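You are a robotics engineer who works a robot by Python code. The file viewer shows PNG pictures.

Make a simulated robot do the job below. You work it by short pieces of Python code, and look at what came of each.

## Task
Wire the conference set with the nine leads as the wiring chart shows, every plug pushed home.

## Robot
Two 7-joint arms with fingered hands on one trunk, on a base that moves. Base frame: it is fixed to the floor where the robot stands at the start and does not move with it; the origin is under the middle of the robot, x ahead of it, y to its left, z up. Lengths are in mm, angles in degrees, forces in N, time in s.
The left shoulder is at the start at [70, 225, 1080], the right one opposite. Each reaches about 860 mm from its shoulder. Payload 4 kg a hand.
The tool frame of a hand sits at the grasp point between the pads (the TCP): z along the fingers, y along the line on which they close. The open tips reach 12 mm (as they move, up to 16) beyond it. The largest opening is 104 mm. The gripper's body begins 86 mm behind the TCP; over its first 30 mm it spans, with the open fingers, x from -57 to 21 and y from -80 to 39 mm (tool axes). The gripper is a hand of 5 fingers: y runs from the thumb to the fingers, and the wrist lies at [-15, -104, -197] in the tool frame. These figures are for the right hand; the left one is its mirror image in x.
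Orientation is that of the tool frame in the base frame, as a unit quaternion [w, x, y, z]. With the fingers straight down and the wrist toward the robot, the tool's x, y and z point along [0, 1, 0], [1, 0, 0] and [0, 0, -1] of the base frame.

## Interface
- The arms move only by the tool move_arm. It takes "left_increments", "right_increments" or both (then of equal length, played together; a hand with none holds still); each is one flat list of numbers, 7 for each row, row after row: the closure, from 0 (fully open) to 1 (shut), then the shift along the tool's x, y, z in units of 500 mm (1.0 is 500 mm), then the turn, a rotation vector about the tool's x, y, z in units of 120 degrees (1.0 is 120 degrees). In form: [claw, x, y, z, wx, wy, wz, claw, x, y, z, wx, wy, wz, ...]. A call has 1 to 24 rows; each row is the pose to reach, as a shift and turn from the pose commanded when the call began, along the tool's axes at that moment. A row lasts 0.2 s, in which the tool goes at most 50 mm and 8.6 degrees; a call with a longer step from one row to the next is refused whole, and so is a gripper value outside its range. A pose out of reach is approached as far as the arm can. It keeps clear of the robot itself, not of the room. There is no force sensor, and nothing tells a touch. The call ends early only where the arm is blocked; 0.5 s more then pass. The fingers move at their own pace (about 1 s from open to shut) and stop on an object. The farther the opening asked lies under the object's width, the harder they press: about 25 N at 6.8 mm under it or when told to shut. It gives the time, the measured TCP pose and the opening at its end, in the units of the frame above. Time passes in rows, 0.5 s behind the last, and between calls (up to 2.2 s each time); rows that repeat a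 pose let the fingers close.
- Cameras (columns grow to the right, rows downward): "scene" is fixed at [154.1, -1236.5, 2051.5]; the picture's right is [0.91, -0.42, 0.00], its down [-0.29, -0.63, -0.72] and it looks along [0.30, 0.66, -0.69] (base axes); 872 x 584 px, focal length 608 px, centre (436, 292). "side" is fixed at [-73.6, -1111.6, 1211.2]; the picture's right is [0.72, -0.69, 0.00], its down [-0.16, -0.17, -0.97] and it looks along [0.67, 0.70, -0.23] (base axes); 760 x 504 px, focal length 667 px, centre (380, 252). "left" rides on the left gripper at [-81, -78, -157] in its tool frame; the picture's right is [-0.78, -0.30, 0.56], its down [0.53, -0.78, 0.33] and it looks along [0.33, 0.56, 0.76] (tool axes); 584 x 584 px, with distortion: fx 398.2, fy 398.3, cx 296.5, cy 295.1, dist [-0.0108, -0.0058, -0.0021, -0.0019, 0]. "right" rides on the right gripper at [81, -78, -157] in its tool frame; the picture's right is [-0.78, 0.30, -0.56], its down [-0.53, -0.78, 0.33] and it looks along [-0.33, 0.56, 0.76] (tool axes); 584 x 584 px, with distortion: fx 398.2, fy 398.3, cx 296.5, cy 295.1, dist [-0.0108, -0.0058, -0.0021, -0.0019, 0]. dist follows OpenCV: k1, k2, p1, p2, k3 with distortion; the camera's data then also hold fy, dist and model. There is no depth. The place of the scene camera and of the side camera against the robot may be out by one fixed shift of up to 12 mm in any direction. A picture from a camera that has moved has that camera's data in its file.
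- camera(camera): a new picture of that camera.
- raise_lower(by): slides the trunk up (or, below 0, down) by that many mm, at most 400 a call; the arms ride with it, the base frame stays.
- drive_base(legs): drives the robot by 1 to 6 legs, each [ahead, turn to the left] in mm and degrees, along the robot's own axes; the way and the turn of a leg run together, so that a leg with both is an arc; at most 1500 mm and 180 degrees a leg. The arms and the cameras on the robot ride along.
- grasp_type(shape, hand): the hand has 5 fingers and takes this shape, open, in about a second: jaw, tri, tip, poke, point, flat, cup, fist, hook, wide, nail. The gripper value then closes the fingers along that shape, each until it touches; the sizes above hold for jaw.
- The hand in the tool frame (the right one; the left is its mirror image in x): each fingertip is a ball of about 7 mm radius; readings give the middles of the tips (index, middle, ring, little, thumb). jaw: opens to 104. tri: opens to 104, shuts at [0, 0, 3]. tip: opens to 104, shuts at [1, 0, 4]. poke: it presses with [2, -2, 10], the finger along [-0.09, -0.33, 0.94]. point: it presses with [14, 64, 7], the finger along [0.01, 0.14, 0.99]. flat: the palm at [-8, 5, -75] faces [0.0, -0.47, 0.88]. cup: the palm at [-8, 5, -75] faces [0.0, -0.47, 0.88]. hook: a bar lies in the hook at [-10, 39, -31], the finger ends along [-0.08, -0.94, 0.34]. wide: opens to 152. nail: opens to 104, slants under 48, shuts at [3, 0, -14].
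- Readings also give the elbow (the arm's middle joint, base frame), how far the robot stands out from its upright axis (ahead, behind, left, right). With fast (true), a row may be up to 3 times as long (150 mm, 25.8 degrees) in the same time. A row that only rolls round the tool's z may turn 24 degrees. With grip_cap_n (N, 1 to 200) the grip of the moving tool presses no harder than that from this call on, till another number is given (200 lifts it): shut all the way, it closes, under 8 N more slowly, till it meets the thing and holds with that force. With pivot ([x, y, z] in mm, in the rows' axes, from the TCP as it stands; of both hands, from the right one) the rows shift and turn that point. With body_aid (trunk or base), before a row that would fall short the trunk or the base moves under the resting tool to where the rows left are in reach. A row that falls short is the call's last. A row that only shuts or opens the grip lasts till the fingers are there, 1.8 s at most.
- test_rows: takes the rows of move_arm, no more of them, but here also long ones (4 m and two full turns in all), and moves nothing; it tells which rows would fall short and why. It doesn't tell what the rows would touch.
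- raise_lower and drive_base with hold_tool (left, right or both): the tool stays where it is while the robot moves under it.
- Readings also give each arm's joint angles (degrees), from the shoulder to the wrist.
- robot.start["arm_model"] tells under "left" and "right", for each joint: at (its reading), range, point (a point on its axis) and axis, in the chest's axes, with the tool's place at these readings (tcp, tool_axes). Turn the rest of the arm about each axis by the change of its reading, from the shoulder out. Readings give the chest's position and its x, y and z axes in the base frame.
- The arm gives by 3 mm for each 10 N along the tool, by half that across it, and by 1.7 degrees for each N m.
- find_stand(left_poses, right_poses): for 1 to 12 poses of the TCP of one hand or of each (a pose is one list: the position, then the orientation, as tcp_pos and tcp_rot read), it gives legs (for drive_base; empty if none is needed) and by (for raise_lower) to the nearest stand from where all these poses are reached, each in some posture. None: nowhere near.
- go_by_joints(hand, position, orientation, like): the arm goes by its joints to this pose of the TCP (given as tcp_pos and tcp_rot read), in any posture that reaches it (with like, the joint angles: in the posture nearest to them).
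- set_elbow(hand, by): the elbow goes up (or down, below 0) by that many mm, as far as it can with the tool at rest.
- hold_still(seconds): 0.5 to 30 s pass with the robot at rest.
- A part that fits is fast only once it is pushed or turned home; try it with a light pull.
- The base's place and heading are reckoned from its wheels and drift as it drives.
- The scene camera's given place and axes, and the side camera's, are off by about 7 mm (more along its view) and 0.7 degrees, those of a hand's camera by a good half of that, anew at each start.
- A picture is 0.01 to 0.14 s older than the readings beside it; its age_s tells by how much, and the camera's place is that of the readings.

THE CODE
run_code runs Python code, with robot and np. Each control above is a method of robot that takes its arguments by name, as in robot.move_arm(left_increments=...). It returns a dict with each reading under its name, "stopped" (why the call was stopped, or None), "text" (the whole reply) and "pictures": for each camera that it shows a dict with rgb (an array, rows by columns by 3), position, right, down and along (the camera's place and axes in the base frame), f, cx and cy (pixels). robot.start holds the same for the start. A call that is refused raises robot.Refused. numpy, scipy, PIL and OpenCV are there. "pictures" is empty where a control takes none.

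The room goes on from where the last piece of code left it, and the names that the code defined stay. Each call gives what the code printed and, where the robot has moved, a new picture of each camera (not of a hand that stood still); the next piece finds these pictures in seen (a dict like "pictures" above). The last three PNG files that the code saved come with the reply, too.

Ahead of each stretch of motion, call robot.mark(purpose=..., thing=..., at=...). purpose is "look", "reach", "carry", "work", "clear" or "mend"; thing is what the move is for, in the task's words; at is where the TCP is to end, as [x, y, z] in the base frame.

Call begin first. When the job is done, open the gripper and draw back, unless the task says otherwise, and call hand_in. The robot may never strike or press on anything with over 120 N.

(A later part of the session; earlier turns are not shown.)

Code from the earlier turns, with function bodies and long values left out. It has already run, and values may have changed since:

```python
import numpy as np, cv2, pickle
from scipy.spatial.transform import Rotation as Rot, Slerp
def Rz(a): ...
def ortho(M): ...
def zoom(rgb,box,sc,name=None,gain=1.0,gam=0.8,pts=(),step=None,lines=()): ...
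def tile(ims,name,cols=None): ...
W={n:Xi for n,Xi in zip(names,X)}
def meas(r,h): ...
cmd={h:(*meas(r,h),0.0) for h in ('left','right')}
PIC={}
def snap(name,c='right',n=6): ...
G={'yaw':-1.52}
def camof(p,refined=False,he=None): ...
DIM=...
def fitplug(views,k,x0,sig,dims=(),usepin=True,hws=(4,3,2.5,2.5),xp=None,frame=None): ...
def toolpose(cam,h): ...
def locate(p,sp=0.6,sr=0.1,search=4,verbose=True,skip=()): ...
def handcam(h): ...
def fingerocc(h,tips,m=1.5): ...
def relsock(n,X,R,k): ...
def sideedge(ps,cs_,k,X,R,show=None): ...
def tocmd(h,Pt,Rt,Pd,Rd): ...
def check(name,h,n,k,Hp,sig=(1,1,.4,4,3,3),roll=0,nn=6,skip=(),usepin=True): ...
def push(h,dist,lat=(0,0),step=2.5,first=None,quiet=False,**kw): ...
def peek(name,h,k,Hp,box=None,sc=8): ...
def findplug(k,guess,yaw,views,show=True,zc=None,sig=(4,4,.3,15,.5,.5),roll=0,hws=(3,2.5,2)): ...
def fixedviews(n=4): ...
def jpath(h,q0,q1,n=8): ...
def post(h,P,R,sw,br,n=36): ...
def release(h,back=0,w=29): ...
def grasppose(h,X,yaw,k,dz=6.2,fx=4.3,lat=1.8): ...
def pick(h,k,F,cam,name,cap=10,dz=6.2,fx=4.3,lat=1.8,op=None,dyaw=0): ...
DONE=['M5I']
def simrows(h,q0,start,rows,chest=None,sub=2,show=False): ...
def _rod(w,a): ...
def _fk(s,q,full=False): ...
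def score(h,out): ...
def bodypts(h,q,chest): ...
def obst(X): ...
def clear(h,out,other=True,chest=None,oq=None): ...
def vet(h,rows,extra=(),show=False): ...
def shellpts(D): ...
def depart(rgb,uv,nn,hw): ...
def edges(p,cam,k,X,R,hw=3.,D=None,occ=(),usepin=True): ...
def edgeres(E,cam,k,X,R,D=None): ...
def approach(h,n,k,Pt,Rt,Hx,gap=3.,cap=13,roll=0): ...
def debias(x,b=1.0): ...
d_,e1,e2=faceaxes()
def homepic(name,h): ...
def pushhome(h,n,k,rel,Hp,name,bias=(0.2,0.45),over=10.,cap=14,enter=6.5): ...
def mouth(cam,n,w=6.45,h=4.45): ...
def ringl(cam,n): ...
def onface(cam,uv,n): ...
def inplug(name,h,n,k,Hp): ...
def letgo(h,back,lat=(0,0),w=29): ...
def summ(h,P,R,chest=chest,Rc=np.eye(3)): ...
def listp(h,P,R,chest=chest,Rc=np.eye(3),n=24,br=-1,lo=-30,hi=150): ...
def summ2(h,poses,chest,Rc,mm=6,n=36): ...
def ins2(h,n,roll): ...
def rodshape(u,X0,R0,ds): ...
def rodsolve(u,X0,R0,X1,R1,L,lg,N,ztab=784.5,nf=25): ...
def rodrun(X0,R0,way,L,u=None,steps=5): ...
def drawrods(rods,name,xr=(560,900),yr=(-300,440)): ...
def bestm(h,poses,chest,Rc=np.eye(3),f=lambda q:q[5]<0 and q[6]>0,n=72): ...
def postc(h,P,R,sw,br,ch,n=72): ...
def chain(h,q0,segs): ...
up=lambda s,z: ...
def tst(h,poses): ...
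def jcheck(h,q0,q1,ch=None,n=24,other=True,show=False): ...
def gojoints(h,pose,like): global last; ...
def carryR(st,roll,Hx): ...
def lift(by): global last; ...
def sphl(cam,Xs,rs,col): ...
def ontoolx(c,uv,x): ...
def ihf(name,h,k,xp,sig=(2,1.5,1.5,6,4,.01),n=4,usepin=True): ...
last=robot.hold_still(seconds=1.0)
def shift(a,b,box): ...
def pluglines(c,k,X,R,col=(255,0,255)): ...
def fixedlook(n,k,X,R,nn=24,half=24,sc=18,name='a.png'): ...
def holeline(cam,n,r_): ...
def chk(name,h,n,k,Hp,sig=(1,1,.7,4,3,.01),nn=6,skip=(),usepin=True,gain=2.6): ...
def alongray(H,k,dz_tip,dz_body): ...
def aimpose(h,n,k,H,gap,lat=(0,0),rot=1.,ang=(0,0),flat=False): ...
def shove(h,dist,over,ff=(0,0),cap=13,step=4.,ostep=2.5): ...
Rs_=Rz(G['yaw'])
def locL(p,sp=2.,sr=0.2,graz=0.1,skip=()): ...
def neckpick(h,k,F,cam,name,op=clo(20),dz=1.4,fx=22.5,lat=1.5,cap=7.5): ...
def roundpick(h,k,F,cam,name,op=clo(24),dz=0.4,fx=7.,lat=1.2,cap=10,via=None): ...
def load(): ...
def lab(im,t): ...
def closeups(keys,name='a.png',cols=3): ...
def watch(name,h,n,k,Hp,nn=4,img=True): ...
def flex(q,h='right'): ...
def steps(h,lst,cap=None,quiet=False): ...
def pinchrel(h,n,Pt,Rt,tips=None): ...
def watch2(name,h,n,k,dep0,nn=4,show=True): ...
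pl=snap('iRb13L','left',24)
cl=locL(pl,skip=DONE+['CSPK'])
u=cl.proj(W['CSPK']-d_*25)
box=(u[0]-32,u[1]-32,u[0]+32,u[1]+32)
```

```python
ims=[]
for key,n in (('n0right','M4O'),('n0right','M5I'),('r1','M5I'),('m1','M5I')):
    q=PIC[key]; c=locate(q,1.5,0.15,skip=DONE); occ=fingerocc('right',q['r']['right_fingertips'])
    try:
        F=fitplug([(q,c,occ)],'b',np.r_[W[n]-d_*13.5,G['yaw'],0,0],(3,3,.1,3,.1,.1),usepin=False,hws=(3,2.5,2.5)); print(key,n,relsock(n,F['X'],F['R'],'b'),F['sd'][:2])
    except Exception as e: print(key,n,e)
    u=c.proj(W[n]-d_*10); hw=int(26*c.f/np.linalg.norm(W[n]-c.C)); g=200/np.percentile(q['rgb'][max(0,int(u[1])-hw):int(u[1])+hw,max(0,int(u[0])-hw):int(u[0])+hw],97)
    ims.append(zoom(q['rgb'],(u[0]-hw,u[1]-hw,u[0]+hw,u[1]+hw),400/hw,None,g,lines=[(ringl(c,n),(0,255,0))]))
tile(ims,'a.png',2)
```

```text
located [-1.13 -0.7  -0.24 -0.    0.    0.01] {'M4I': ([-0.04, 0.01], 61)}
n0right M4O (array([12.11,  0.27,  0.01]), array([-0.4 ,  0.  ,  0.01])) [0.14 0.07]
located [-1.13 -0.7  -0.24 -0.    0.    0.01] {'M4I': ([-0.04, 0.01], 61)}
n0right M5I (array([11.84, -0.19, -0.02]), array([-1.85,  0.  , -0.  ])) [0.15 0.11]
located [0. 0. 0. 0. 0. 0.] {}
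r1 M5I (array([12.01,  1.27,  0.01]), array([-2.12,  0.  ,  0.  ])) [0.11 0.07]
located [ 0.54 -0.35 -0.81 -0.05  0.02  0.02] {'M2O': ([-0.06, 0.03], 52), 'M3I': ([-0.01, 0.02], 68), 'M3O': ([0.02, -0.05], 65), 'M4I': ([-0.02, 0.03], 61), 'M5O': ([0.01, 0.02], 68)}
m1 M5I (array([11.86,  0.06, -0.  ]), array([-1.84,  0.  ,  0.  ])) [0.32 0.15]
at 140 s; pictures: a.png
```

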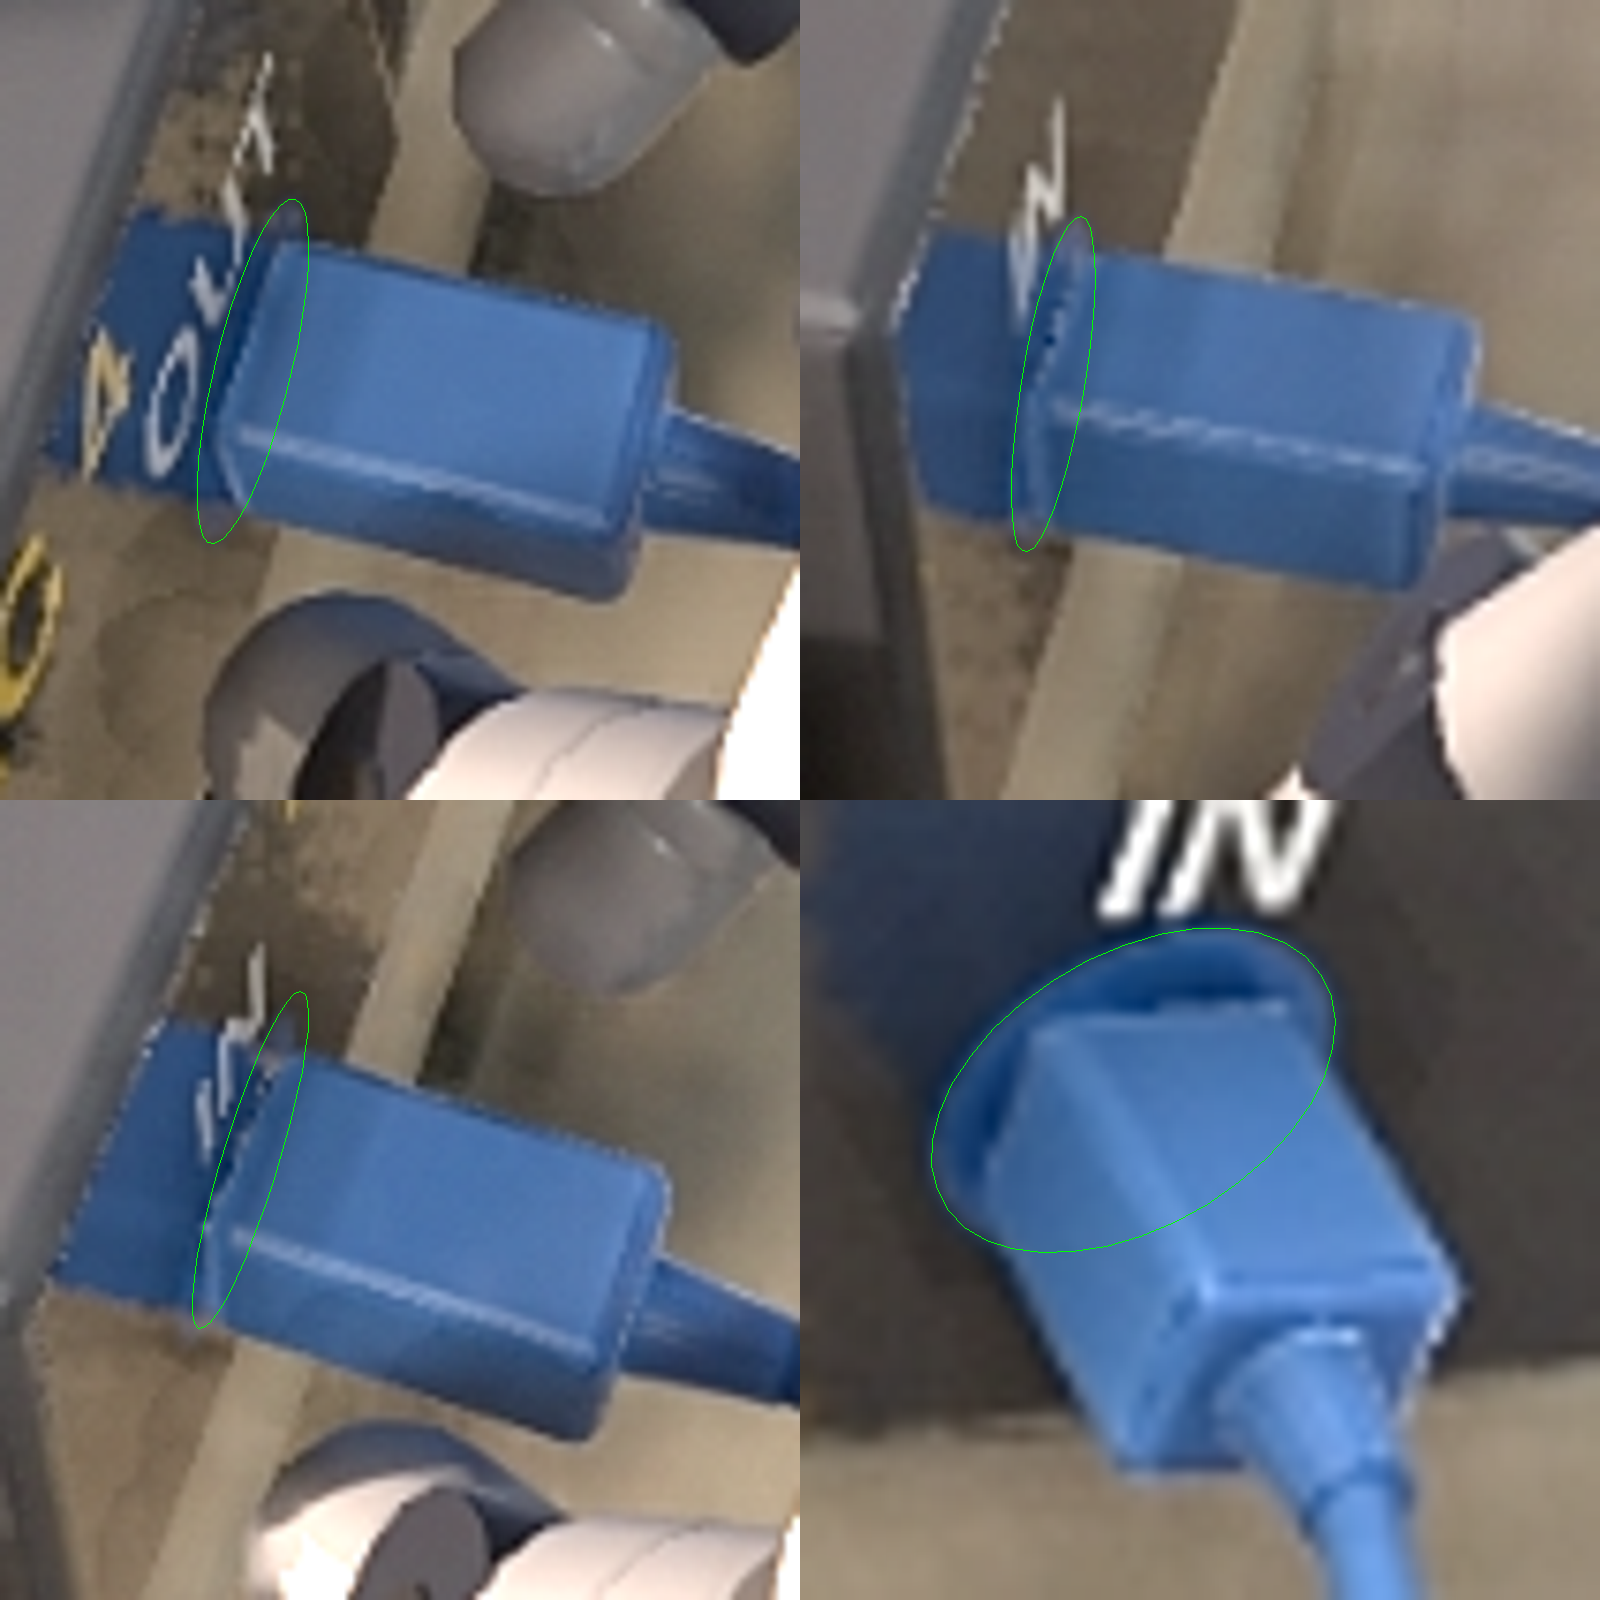

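```python
import inspect
r=watch2('z0','right','CSPK','r' if 'r' in DIM else list(DIM)[1],10.0)
print(DIM)
ps=snap('z0s','side',3); pc=snap('z0c','scene',3); pl=snap('z0l','left',3)
from PIL import Image
Image.fromarray(np.clip(PIC['z0']['rgb'],0,255).astype('uint8')).resize((1168,1168)).save('b.png')
Image.fromarray(np.clip(ps['rgb'],0,255).astype('uint8')).resize((1520,1008)).save('c.png')
print(last['text'][:3000] if 'text' in last else last.keys())
```

```text
depth 9.8 (42) pinch [-48.21  -0.81  -1.65] true-cmd [-12.47   3.39   2.79] load [  2.29 -17.76  -0.  ] w 0.0 [1.4, 5.4, 3.9] [-1.9, -7.7, 3.5] ['SUPC', 'CP', 'SUPR', 'CREC']
{'b': {'L': 12.7, 'w': 7.3, 'h': 6.7, 'r': 1.8860622113801584, 'pl': 12.5, 'pw': 6.0, 'ph': 3.9, 'pr': 1.0, 'pf': 10.6}, 'r': {'L': 12.8, 'w': 6.08, 'h': 6.08, 'r': 0.6, 'pl': 29.4, 'pw': 3.1, 'pr': 2.0}, 'g': {'L': 12.8, 'w': 6.08, 'h': 6.08, 'r': 0.6, 'pl': 14.0, 'pw': 1.75, 'pr': 1.2}, 'y': {'L': 12.8, 'w': 6.08, 'h': 6.08, 'r': 0.6, 'pl': 9.5, 'pw': 2.75, 'pr': 1.0}}
clock: 139.4
left_tcp_pos: [862.8, 46.0, 1212.8]
left_tcp_rot: [0.001, 0.707, 0.707, 0.0]
left_gripper_width: 31.1
left_shape: tip
left_fingertips: [[-0.9, 23.1, 4.0], [8.8, -3.5, -47.5], [25.0, -7.2, -55.0], [37.1, -8.4, -61.6], [-0.2, -22.8, 2.6]]
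left_joint angles: [85.7, 6.1, -39.9, 81.2, 36.3, -115.2, 42.7]
left_elbow: [656.8, 249.0, 1182.9]
right_tcp_pos: [831.0, 174.0, 854.7]
right_tcp_rot: [-0.376, 0.861, -0.159, 0.303]
right_gripper_width: 0.0
right_shape: tip
right_fingertips: [[1.4, 5.4, 3.9], [-8.0, -4.1, -51.7], [-25.6, -6.5, -60.6], [-37.2, -8.3, -65.8], [-1.9, -7.7, 3.5]]
right_joint angles: [66.5, -8.2, -90.2, 70.3, -141.4, 78.6, 23.2]
right_elbow: [628.1, -154.9, 1064.4]
right joints allow a turn about the tool's z of: [170.0, -80.0]
trunk travel left (down, up): [-688.0, 252.0]
robot x, y, heading: [259.7, 0.8, 0.0]
stands out: [653.0, 270.0, 321.0, 308.0]
chest position: [254.5, 0.1, 1193.0]
chest axes: [[1.0, 0.0, 0.0031], [0.0, 1.0, 0.0004], [-0.0031, -0.0004, 1.0]]
at 140 s; pictures: a.png, b.png, c.png
```

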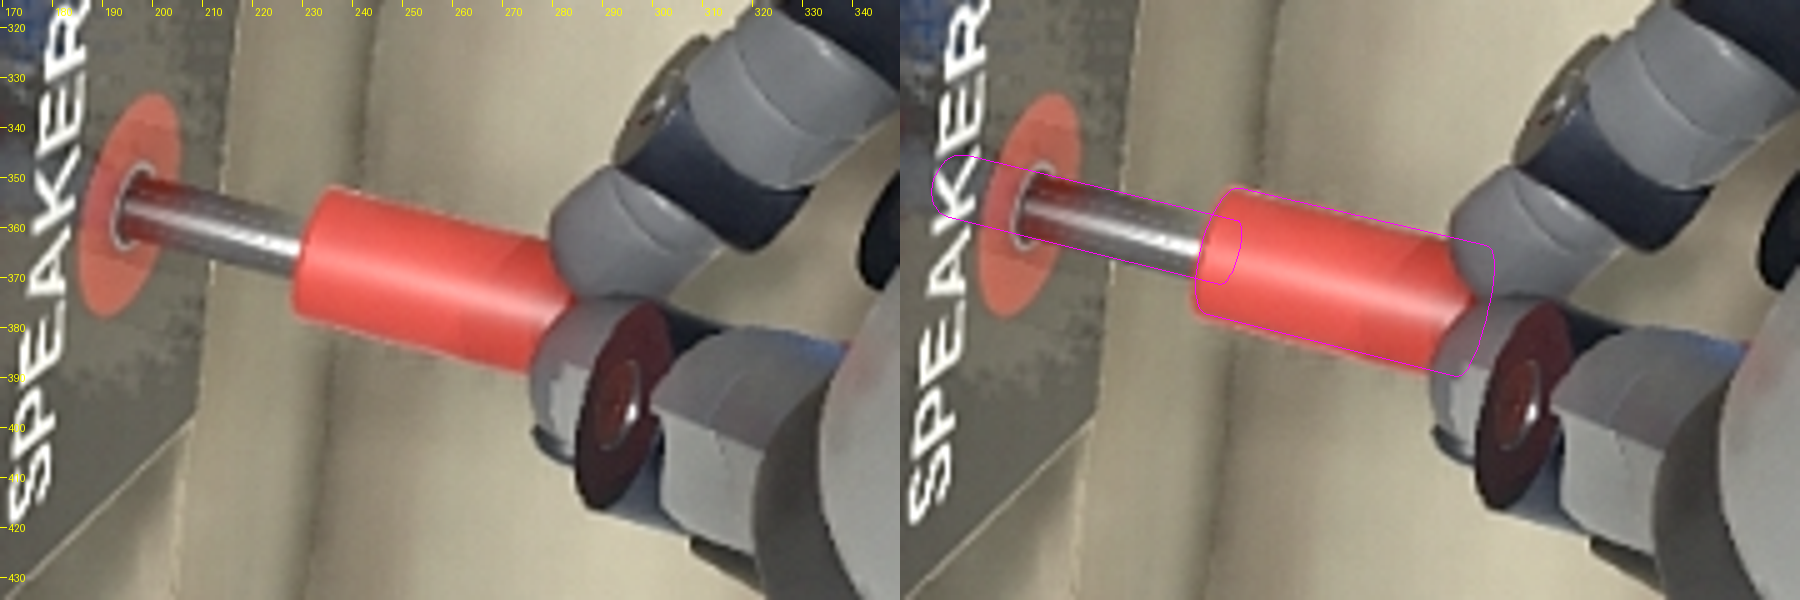

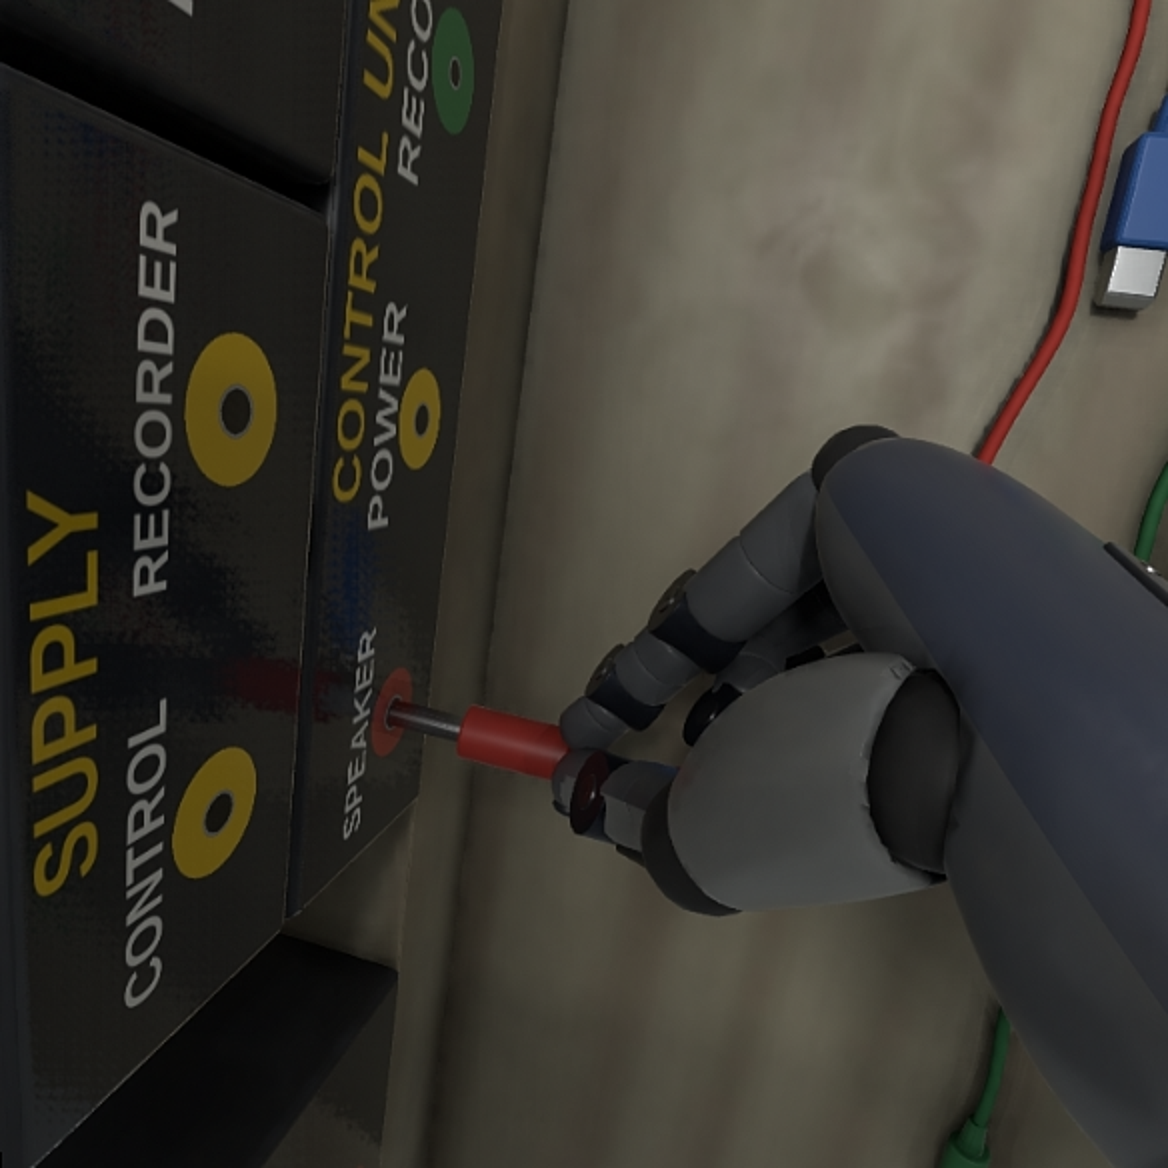

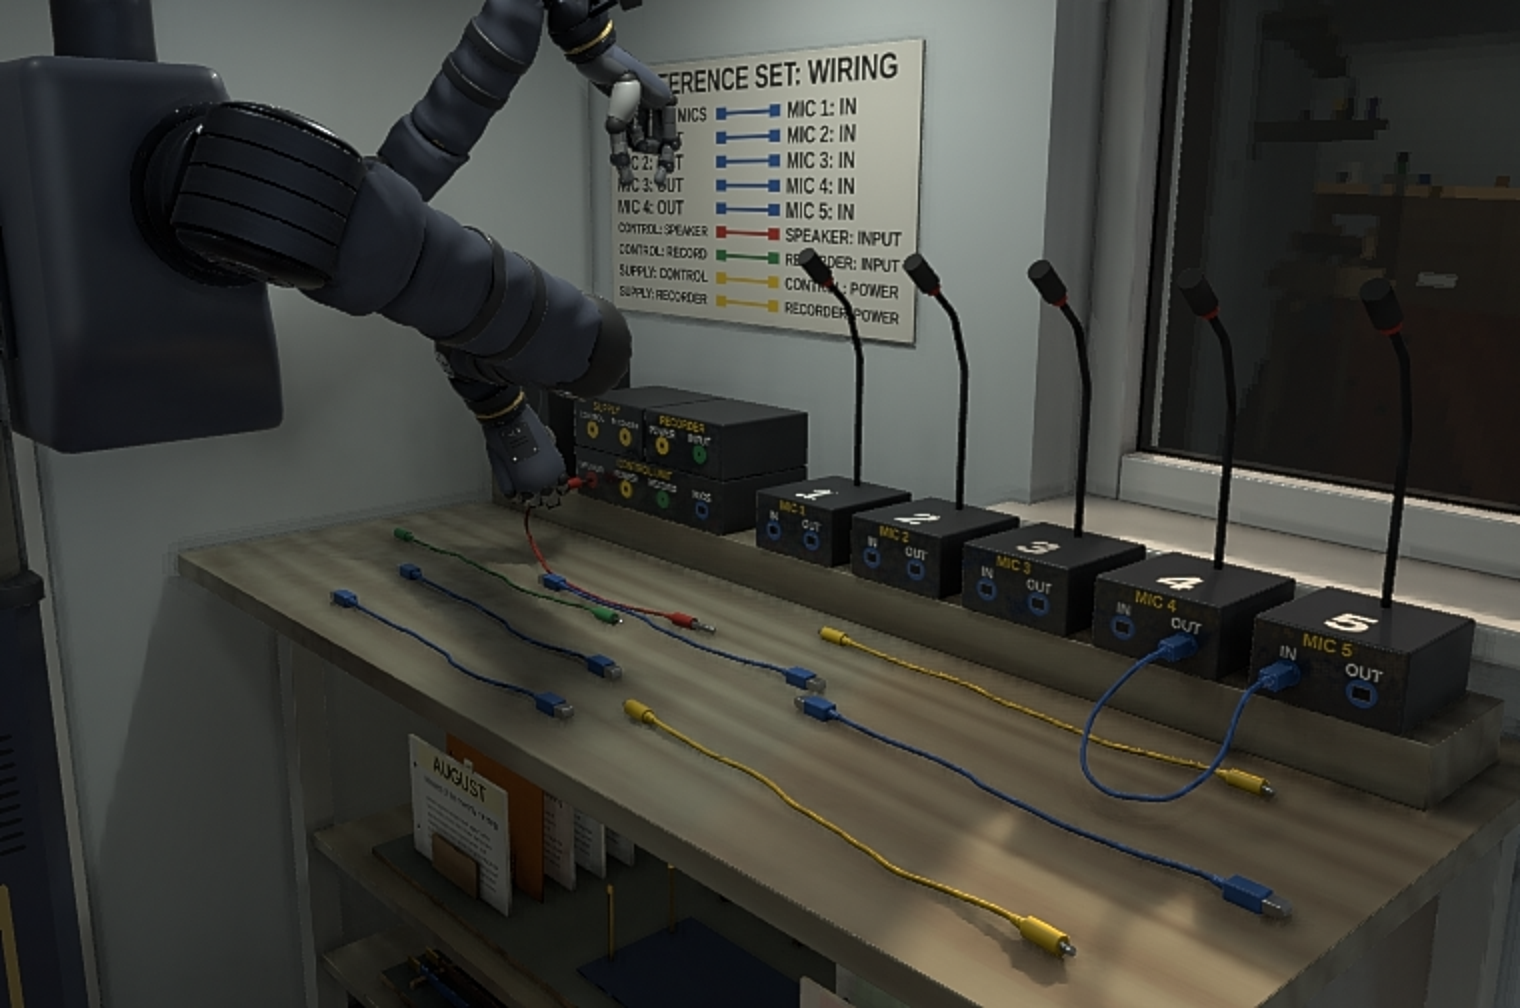

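```python
robot.mark(purpose='work',thing='red plug in CONTROL SPEAKER',at=[float(v) for v in np.round(W['CSPK']-d_*30,0)])
steps('right',[(0,-1.0,0.7),(0,-2.0,1.4)],quiet=True)
r=watch2('z1','right','CSPK','r',12.0)
```

```text
depth 10.3 (41) pinch [-47.83  -1.81  -1.3 ] true-cmd [-12.06   4.38   1.74] load [  0.57 -15.47  -0.57] w 0.0 [1.4, 5.4, 3.9] [-1.9, -7.7, 3.5] ['SUPC', 'CP', 'SUPR', 'CREC']
at 140 s; pictures: scene, side, a.png
```

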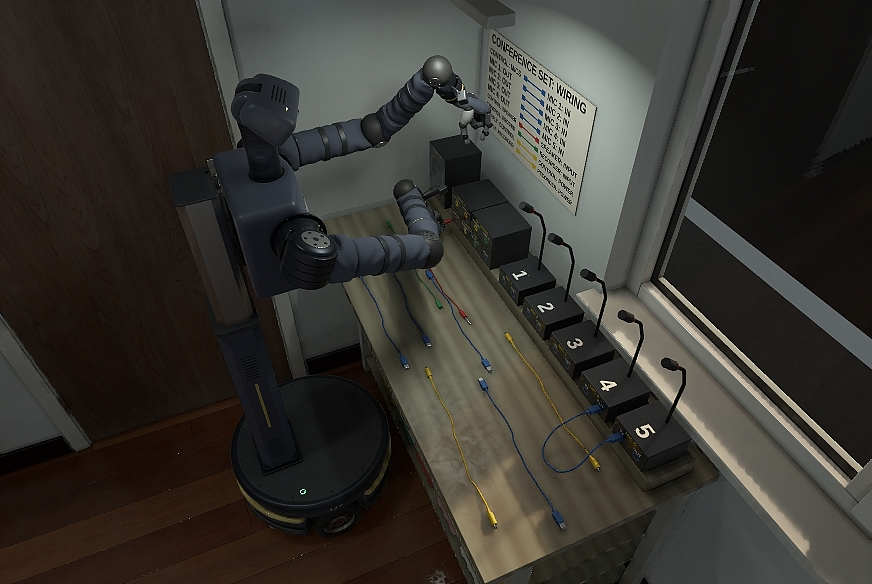

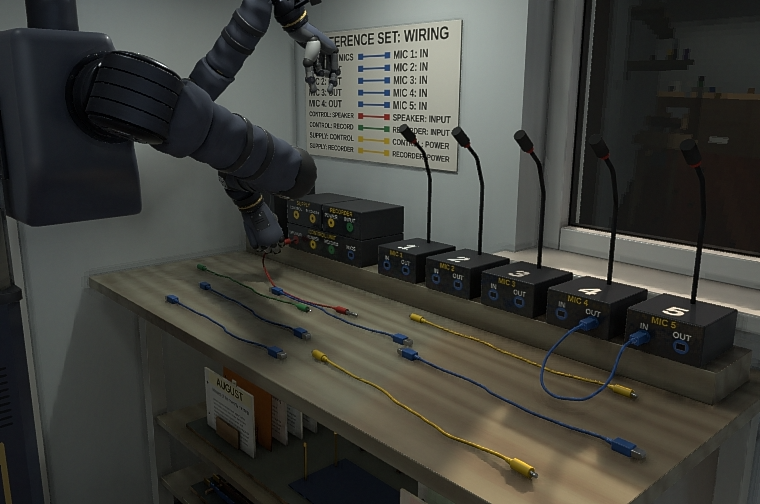

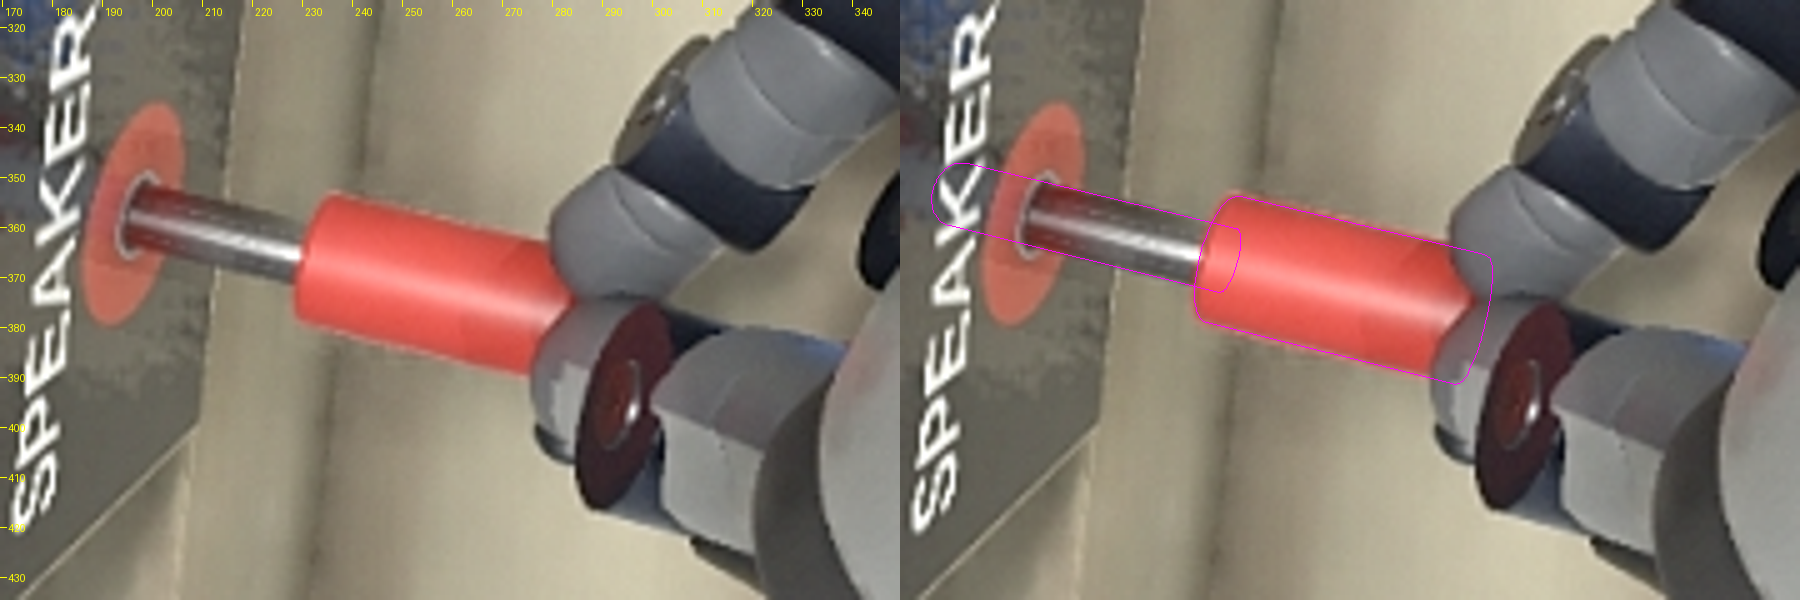

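```python
ks=list(PIC.keys()); print(ks[-45:]); print(PIC['z1'].keys())
hist=[]
for k_ in ks[-45:]:
    p=PIC[k_]
    try:
        if p.get('cam',p.get('name'))=='x': pass
        if 'rings' not in p or 'cmd' not in p or p['cmd'] is None: continue
        if np.linalg.norm(p['cmd'][0]-W['CSPK'])>90: continue
        cam=locate(p,1.5,0.15,search=4,skip=list(DONE)+['CSPK'],verbose=False); Pt,Rt=toolpose(cam,'right'); r=p['r']
        ld=np.degrees(Rot.from_matrix(ortho(np.array(r['chest axes']).T)).as_rotvec())*100
        Pm,Rm=meas(r,'right')
        dr=np.degrees(Rot.from_matrix(Rt@p['cmd'][1].T).as_rotvec())
        print(k_,'cmd',Rs_.T@(p['cmd'][0]-W['CSPK']),'true-cmd',Rs_.T@(Pt-p['cmd'][0]),'meas-cmd',Rs_.T@(Pm-p['cmd'][0]),'rot',dr,'ld',ld,'ch',r['chest position'],'tips',r['right_fingertips'][0][1],r['right_fingertips'][4][1])
        hist.append((k_,p['cmd'],Pt,Rt,Pm,ld))
    except Exception as e: print(k_,'ERR',e)
```

```text
['tRa', 'tRa_d', 'gRa2', 'gRa3', 'gRa3_d', 'gRa4', 'gRa5', 'iRa1', 'iRa1L', 'tmpside', 'tmpscene', 'iRa2', 'iRa3', 'iRa4', 'iRa5', 'iRa5L', 'iRa6', 'fRaL', 'fRa_s', 'fRa_d', 'hRa2', 'gRa6', 'gRa7', 'gRa7_d', 'hRa3', 'gRa8', 'iRb1', 'iRb2', 'iRb3', 'iRb4', 'iRb5', 'iRb6', 'iRb7', 'iRb8', 'iRb9', 'iRb10', 'iRb11', 'iRb12', 'iRb13', 'iRb13L', 'z0', 'z0s', 'z0c', 'z0l', 'z1']
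dict_keys(['position', 'right', 'down', 'along', 'f', 'cx', 'cy', 'fy', 'dist', 'model', 'age_s', 'rgb', 'h', 'r', 'cmd', 'dpose', 'man', 'rings'])
iRa1 cmd [-64.17  -4.84   0.25] true-cmd [-1.29  2.13  0.24] meas-cmd [-1.08  1.29  1.36] rot [-0.18 -0.08  0.26] ld [ 0.    1.15 -1.15] ch [258.5, 0.8, 1191.5] tips 9.2 -13.6
iRa2 cmd [-47.33  -6.97   0.23] true-cmd [-0.99  2.    0.36] meas-cmd [-0.86  1.2   0.49] rot [0.08 0.22 0.03] ld [-0.    1.72 -1.15] ch [258.5, 0.8, 1191.5] tips 9.2 -13.8
iRa3 cmd [-45.94  -6.33  -1.06] true-cmd [-0.78  1.79  0.59] meas-cmd [0.44 0.94 1.27] rot [0.22 0.12 0.13] ld [ 0.57  1.15 -1.15] ch [258.5, 0.7, 1191.5] tips 9.2 -13.8
iRa4 cmd [-40.14  -6.33  -1.06] true-cmd [-0.6   1.44  0.35] meas-cmd [0.45 0.71 0.87] rot [0.15 0.17 0.11] ld [-0.57  1.15 -1.15] ch [258.5, 0.9, 1191.5] tips 9.2 -13.8
iRa5 cmd [-13.64  -5.33  -1.06] true-cmd [-1.07 -0.41  1.82] meas-cmd [-0.9  -1.58  1.97] rot [0.16 0.01 0.06] ld [ 5.73 -3.44 -2.86] ch [257.3, -0.7, 1191.4] tips 3.1 -7.4
iRa6 cmd [-57.64  -6.33  -1.06] true-cmd [-0.26  1.34  0.13] meas-cmd [-0.15  0.59  1.27] rot [0.14 0.1  0.11] ld [-0.    1.72 -1.72] ch [259.0, 1.6, 1191.2] tips 21.0 -20.8
iRb1 cmd [-60.64  -4.03   0.31] true-cmd [-0.26  2.13 -0.08] meas-cmd [0.27 1.02 0.4 ] rot [-0.09 -0.08  0.38] ld [ 0.    0.57 -1.15] ch [258.5, 1.0, 1193.5] tips 8.2 -13.0
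iRb2 cmd [-50.14  -6.24   0.19] true-cmd [-0.73  2.23  0.48] meas-cmd [-0.15  0.81 -0.08] rot [-0.15  0.1   0.17] ld [ 0.    1.15 -1.15] ch [258.6, 1.0, 1193.5] tips 8.2 -13.0
iRb3 cmd [-39.84  -5.84  -0.81] true-cmd [-0.62  1.48  0.32] meas-cmd [-0.25  0.4   0.82] rot [-0.21  0.11  0.16] ld [-0.57  1.15 -1.15] ch [258.6, 1.1, 1193.5] tips 8.2 -13.0
iRb4 cmd [-34.84  -5.44  -0.81] true-cmd [-3.94  2.23  0.71] meas-cmd [-3.68  1.25  1.12] rot [-0.15  0.25  0.22] ld [ 0.57 -3.44 -1.15] ch [258.1, 1.1, 1192.9] tips 8.2 -11.4
iRb5 cmd [-37.14  -5.44  -0.81] true-cmd [-1.76  1.62  1.02] meas-cmd [-1.06  0.66  0.92] rot [-0.16  0.19  0.2 ] ld [ 0.   -1.72 -1.15] ch [258.5, 1.1, 1192.9] tips 8.3 -11.1
iRb6 cmd [-32.94  -5.44  -1.61] true-cmd [-5.12  2.34  1.27] meas-cmd [-4.98  1.06  1.52] rot [-0.1   0.25  0.28] ld [ 1.15 -7.45 -1.15] ch [255.6, -0.2, 1193.2] tips 8.3 -11.0
iRb7 cmd [-29.94  -6.44  -1.41] true-cmd [-7.09  2.57  1.82] meas-cmd [-6.22  0.21  3.12] rot [-0.07  0.32  0.37] ld [ 1.15 -8.59 -0.57] ch [255.3, -0.2, 1193.2] tips 8.3 -11.0
iRb8 cmd [-26.94  -6.64  -2.41] true-cmd [-9.09  2.36  2.4 ] meas-cmd [-7.55  1.26  2.22] rot [0.   0.4  0.53] ld [  1.72 -12.61  -0.57] ch [255.5, 0.7, 1193.8] tips 8.3 -11.0
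iRb9 cmd [-23.94  -6.44  -3.21] true-cmd [-7.14 -0.89  5.12] meas-cmd [-7.12  0.06  5.62] rot [-0.08  0.15  0.27] ld [  4.58 -18.33  -2.86] ch [254.1, -0.2, 1193.3] tips 4.0 -6.7
iRb10 cmd [-30.44  -4.94  -1.01] true-cmd [-0.63  2.57  0.24] meas-cmd [-0.2   1.67  1.12] rot [-0.17  0.15  0.18] ld [-1.15  1.72  0.  ] ch [258.1, 0.9, 1192.6] tips 16.4 -18.0
iRb11 cmd [-55.29  -4.15   0.59] true-cmd [-0.54  1.75  0.52] meas-cmd [-0.33 -0.63  0.32] rot [-0.16  0.16  0.16] ld [ 0.    0.57 -1.15] ch [257.9, 0.7, 1192.6] tips 9.4 -10.4
iRb12 cmd [-43.79  -5.15  -1.41] true-cmd [-7.92  2.24  2.11] meas-cmd [-6.36  1.72  2.02] rot [-0.08  0.36  0.36] ld [ 1.15 -9.17 -0.57] ch [256.9, 0.6, 1194.0] tips 5.4 -7.7
iRb13 cmd [-37.79  -6.85  -3.21] true-cmd [-12.57   3.06   2.78] meas-cmd [-10.83   2.47   2.72] rot [0.02 0.63 0.64] ld [  2.29 -17.76  -0.  ] ch [254.5, 0.1, 1193.0] tips 5.4 -7.7
z0 cmd [-37.79  -6.85  -3.21] true-cmd [-12.56   3.04   2.79] meas-cmd [-10.83   2.47   2.72] rot [0.03 0.63 0.64] ld [  2.29 -17.76  -0.  ] ch [254.5, 0.1, 1193.0] tips 5.4 -7.7
z1 cmd [-37.79  -8.85  -1.81] true-cmd [-12.17   4.03   1.74] meas-cmd [-12.23   4.33   2.72] rot [0.05 0.66 0.68] ld [  0.57 -15.47  -0.57] ch [255.9, 1.3, 1192.7] tips 5.4 -7.7
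at 140 s; pictures: none, as the robot has not moved
```

```python
steps('right',[(0,0.2,1.0),(0,0.4,2.0)],quiet=True)
r=watch2('z2','right','CSPK','r',12.0)
print(Rs_.T@(r['Pt']-W['CSPK']))
```

```text
depth 16.4 (39) pinch [-42.02  -2.99   1.77] true-cmd [-6.94  2.48  1.79] load [ 2.86 -7.45 -2.86] w 0.0 [2.0, 3.7, 4.0] [-0.9, -7.8, 3.3] ['SUPC', 'CP', 'SUPR', 'CREC']
[-44.79  -6.17   1.97]
at 141 s; pictures: scene, right, side, a.png
```

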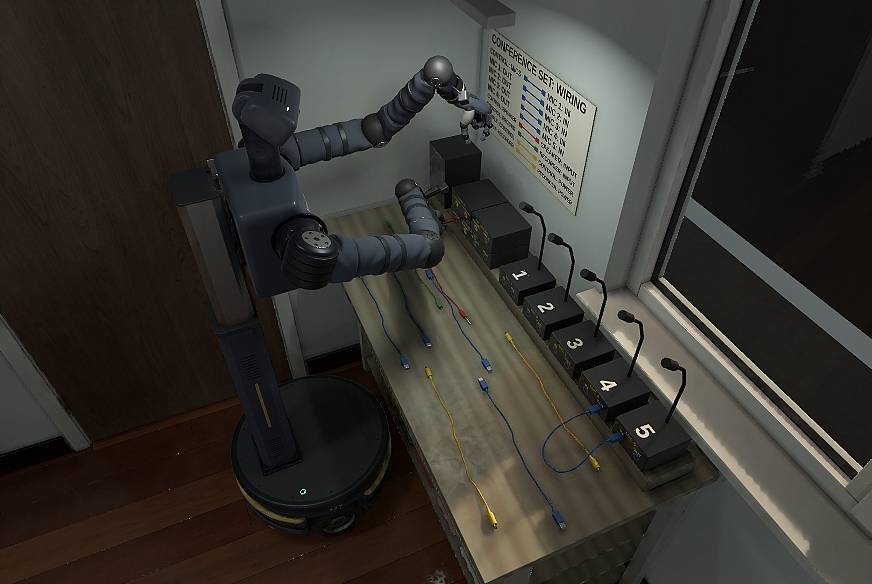

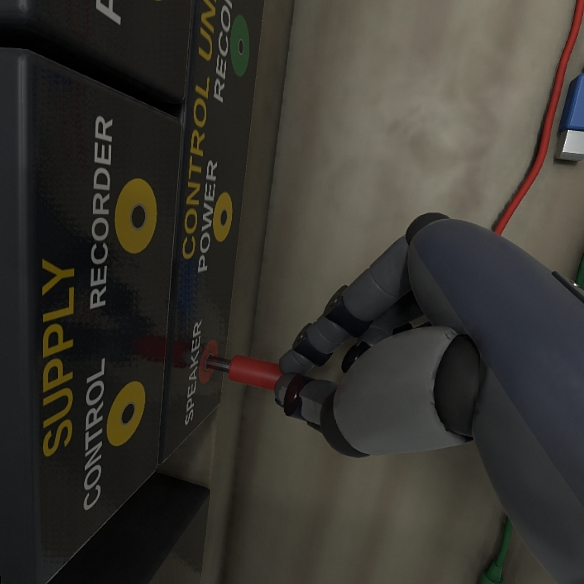

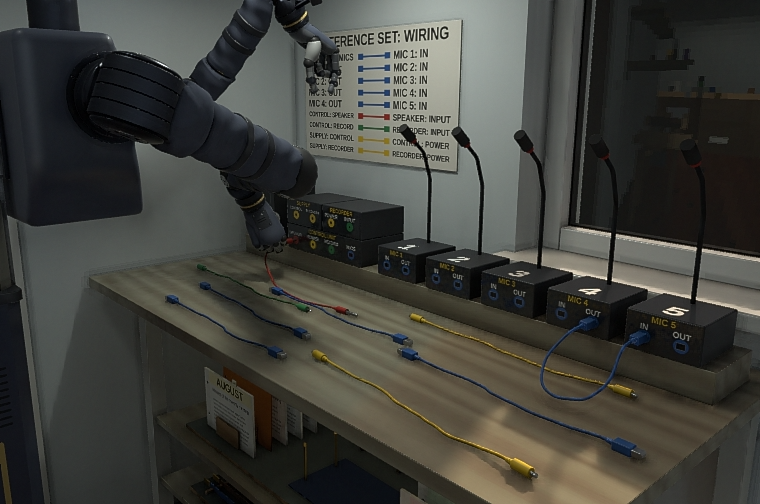

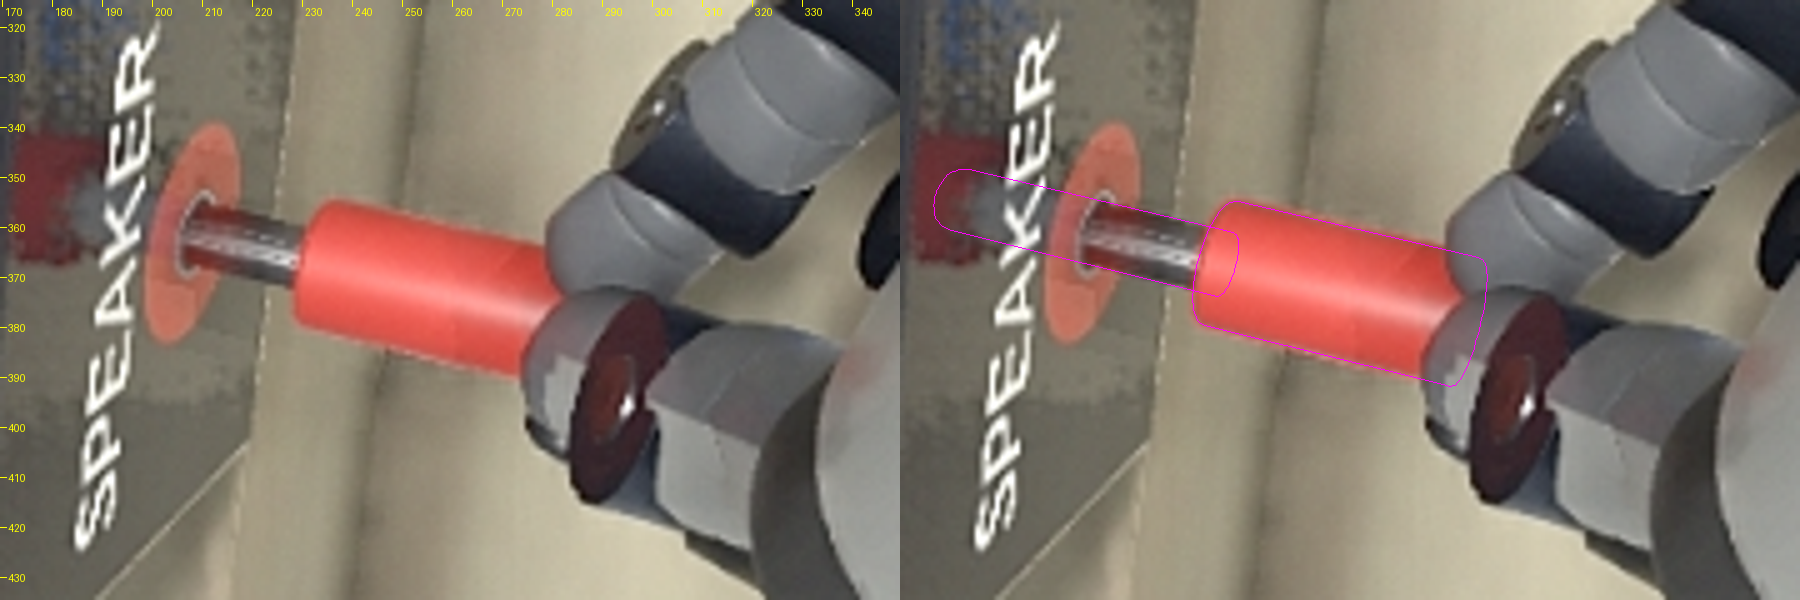

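```python
def balls(h,n,Pt,Rt,tips=None):
    t=np.array(last[h+'_fingertips'] if tips is None else tips); Rs=Rz(G['yaw'])
    return [Rs.T@(Pt+Rt@t[i]-W[n]) for i in (0,4)]
for k_ in ['iRb4','iRb8','iRb9','iRb10','iRb11','iRb12','iRb13','z1','z2']:
    p=PIC[k_]; cam=locate(p,1.5,0.15,search=4,skip=list(DONE)+['CSPK'],verbose=False); Pt,Rt=toolpose(cam,'right')
    b=balls('right','CSPK',Pt,Rt,p['r']['right_fingertips']); print(k_,'index',b[0],'thumb',b[1],'mid',(b[0]+b[1])/2)
print(Rs_.T@r['Rt'])
pl=snap('z2l','left',4)
cl=locL(pl) 
c=cl.proj(W['CSPK']-d_*25)
im=zoom(pl['rgb'],(c[0]-45,c[1]-45,c[0]+45,c[1]+45),9,None,2.6,step=10); im2=zoom(pl['rgb'],(c[0]-45,c[1]-45,c[0]+45,c[1]+45),9,None,2.6,lines=pluglines(cl,'r',W['CSPK']-d_*(29.4+12.8-16.4),Rz(G['yaw'])))
tile([im,im2],'a.png'); print(cl.C)
```

```text
iRb4 index [-35.19  -6.58  -8.24] thumb [-36.11   6.31   6.57] mid [-35.65  -0.14  -0.84]
iRb8 index [-32.62  -7.96  -7.99] thumb [-33.67   4.85   6.5 ] mid [-33.15  -1.56  -0.75]
iRb9 index [-27.12  -9.67  -1.52] thumb [-27.88  -2.72   6.66] mid [-27.5   -6.19   2.57]
iRb10 index [-28.52 -11.4  -14.82] thumb [-29.09  11.63  10.77] mid [-28.8    0.12  -2.03]
iRb11 index [-51.93  -6.41  -8.09] thumb [-52.75   6.37   7.1 ] mid [-52.34  -0.02  -0.5 ]
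iRb12 index [-48.32  -4.99  -4.83] thumb [-50.78   5.14   3.77] mid [-49.55   0.07  -0.53]
iRb13 index [-46.99  -5.84  -5.97] thumb [-49.46   4.27   2.66] mid [-48.22  -0.79  -1.65]
z1 index [-46.59  -6.86  -5.62] thumb [-49.07   3.24   3.02] mid [-47.83  -1.81  -1.3 ]
z2 index [-40.83  -7.33  -2.11] thumb [-43.21   1.36   5.64] mid [-42.02  -2.99   1.77]
[[ 0.78 -0.03  0.63]
 [-0.48 -0.67  0.57]
 [ 0.4  -0.74 -0.53]]
located [ 0.18 -0.02  0.67  0.1  -0.01  0.02] {'CSPK': [0.18, -0.11], 'SUPC': [-0.19, 0.03], 'CP': [0.08, 0.04], 'SUPR': [0.09, -0.09], 'CREC': [0.02, 0.13], 'RECP': [-0.12, 0.08], 'CMIC': [-0.04, -0.14], 'RECI': [0.02, 0.06]}
[ 787.66  -36.69 1367.48]
at 141 s; pictures: a.png
```

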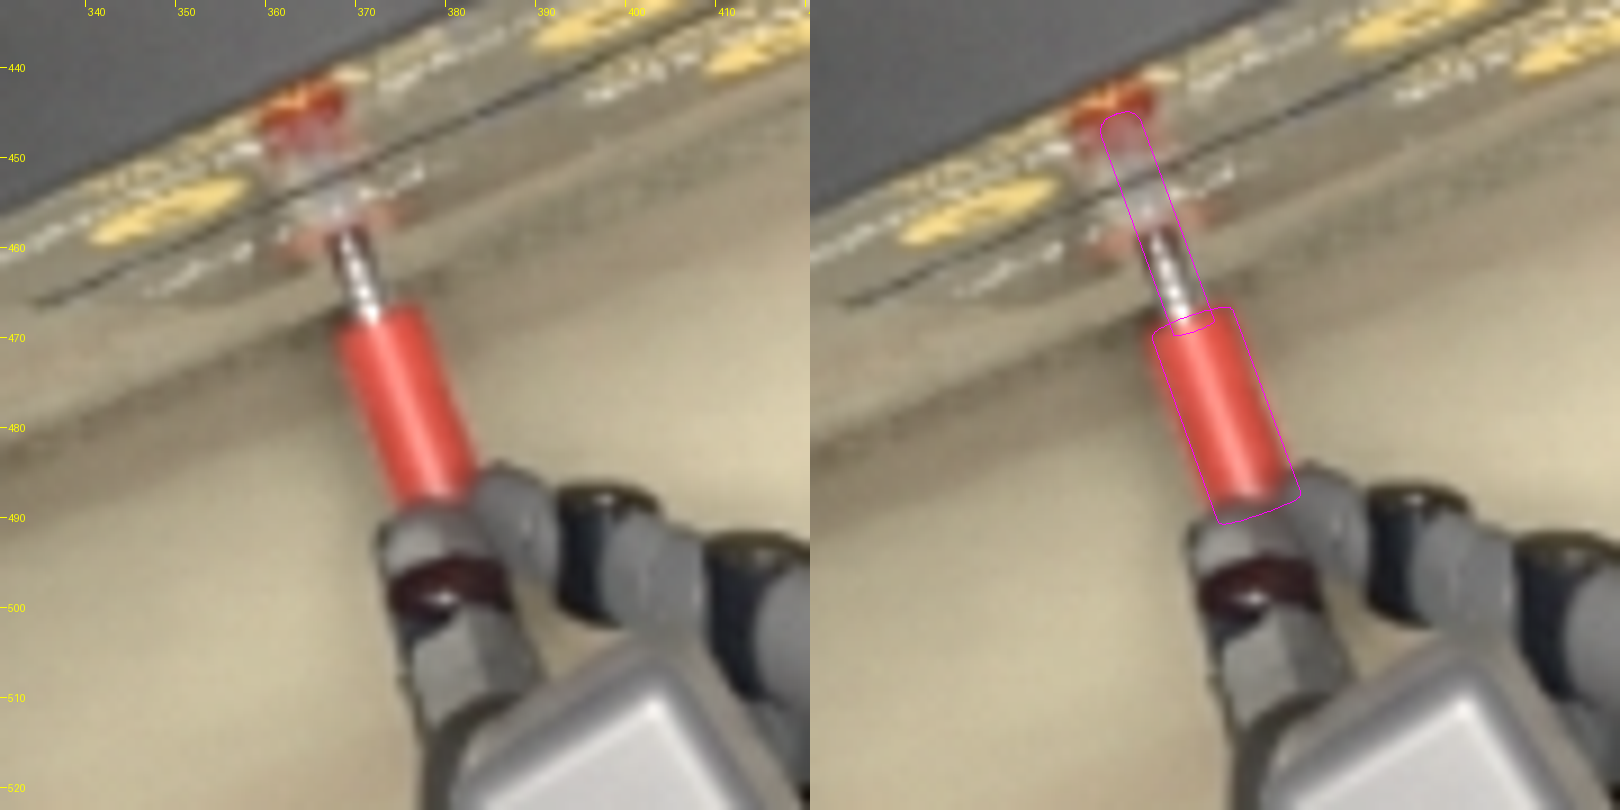

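```python
steps('right',[(2,0.4,0),(4,0.8,-0.1),(6,1.2,-0.2)],quiet=True)
r=watch2('z3','right','CSPK','r',22.0)
print(balls('right','CSPK',r['Pt'],r['Rt']))
```

```text
depth 17.0 (41) pinch [-40.95  -2.57   2.2 ] true-cmd [-11.88   1.84   2.42] load [  5.16 -18.91  -1.72] w 0.0 [2.0, 3.7, 4.0] [-0.9, -7.8, 3.3] ['SUPC', 'CP', 'SUPR', 'CREC']
[array([-39.76,  -6.91,  -1.67]), array([-42.14,   1.78,   6.07])]
at 142 s; pictures: scene, side, a.png
```

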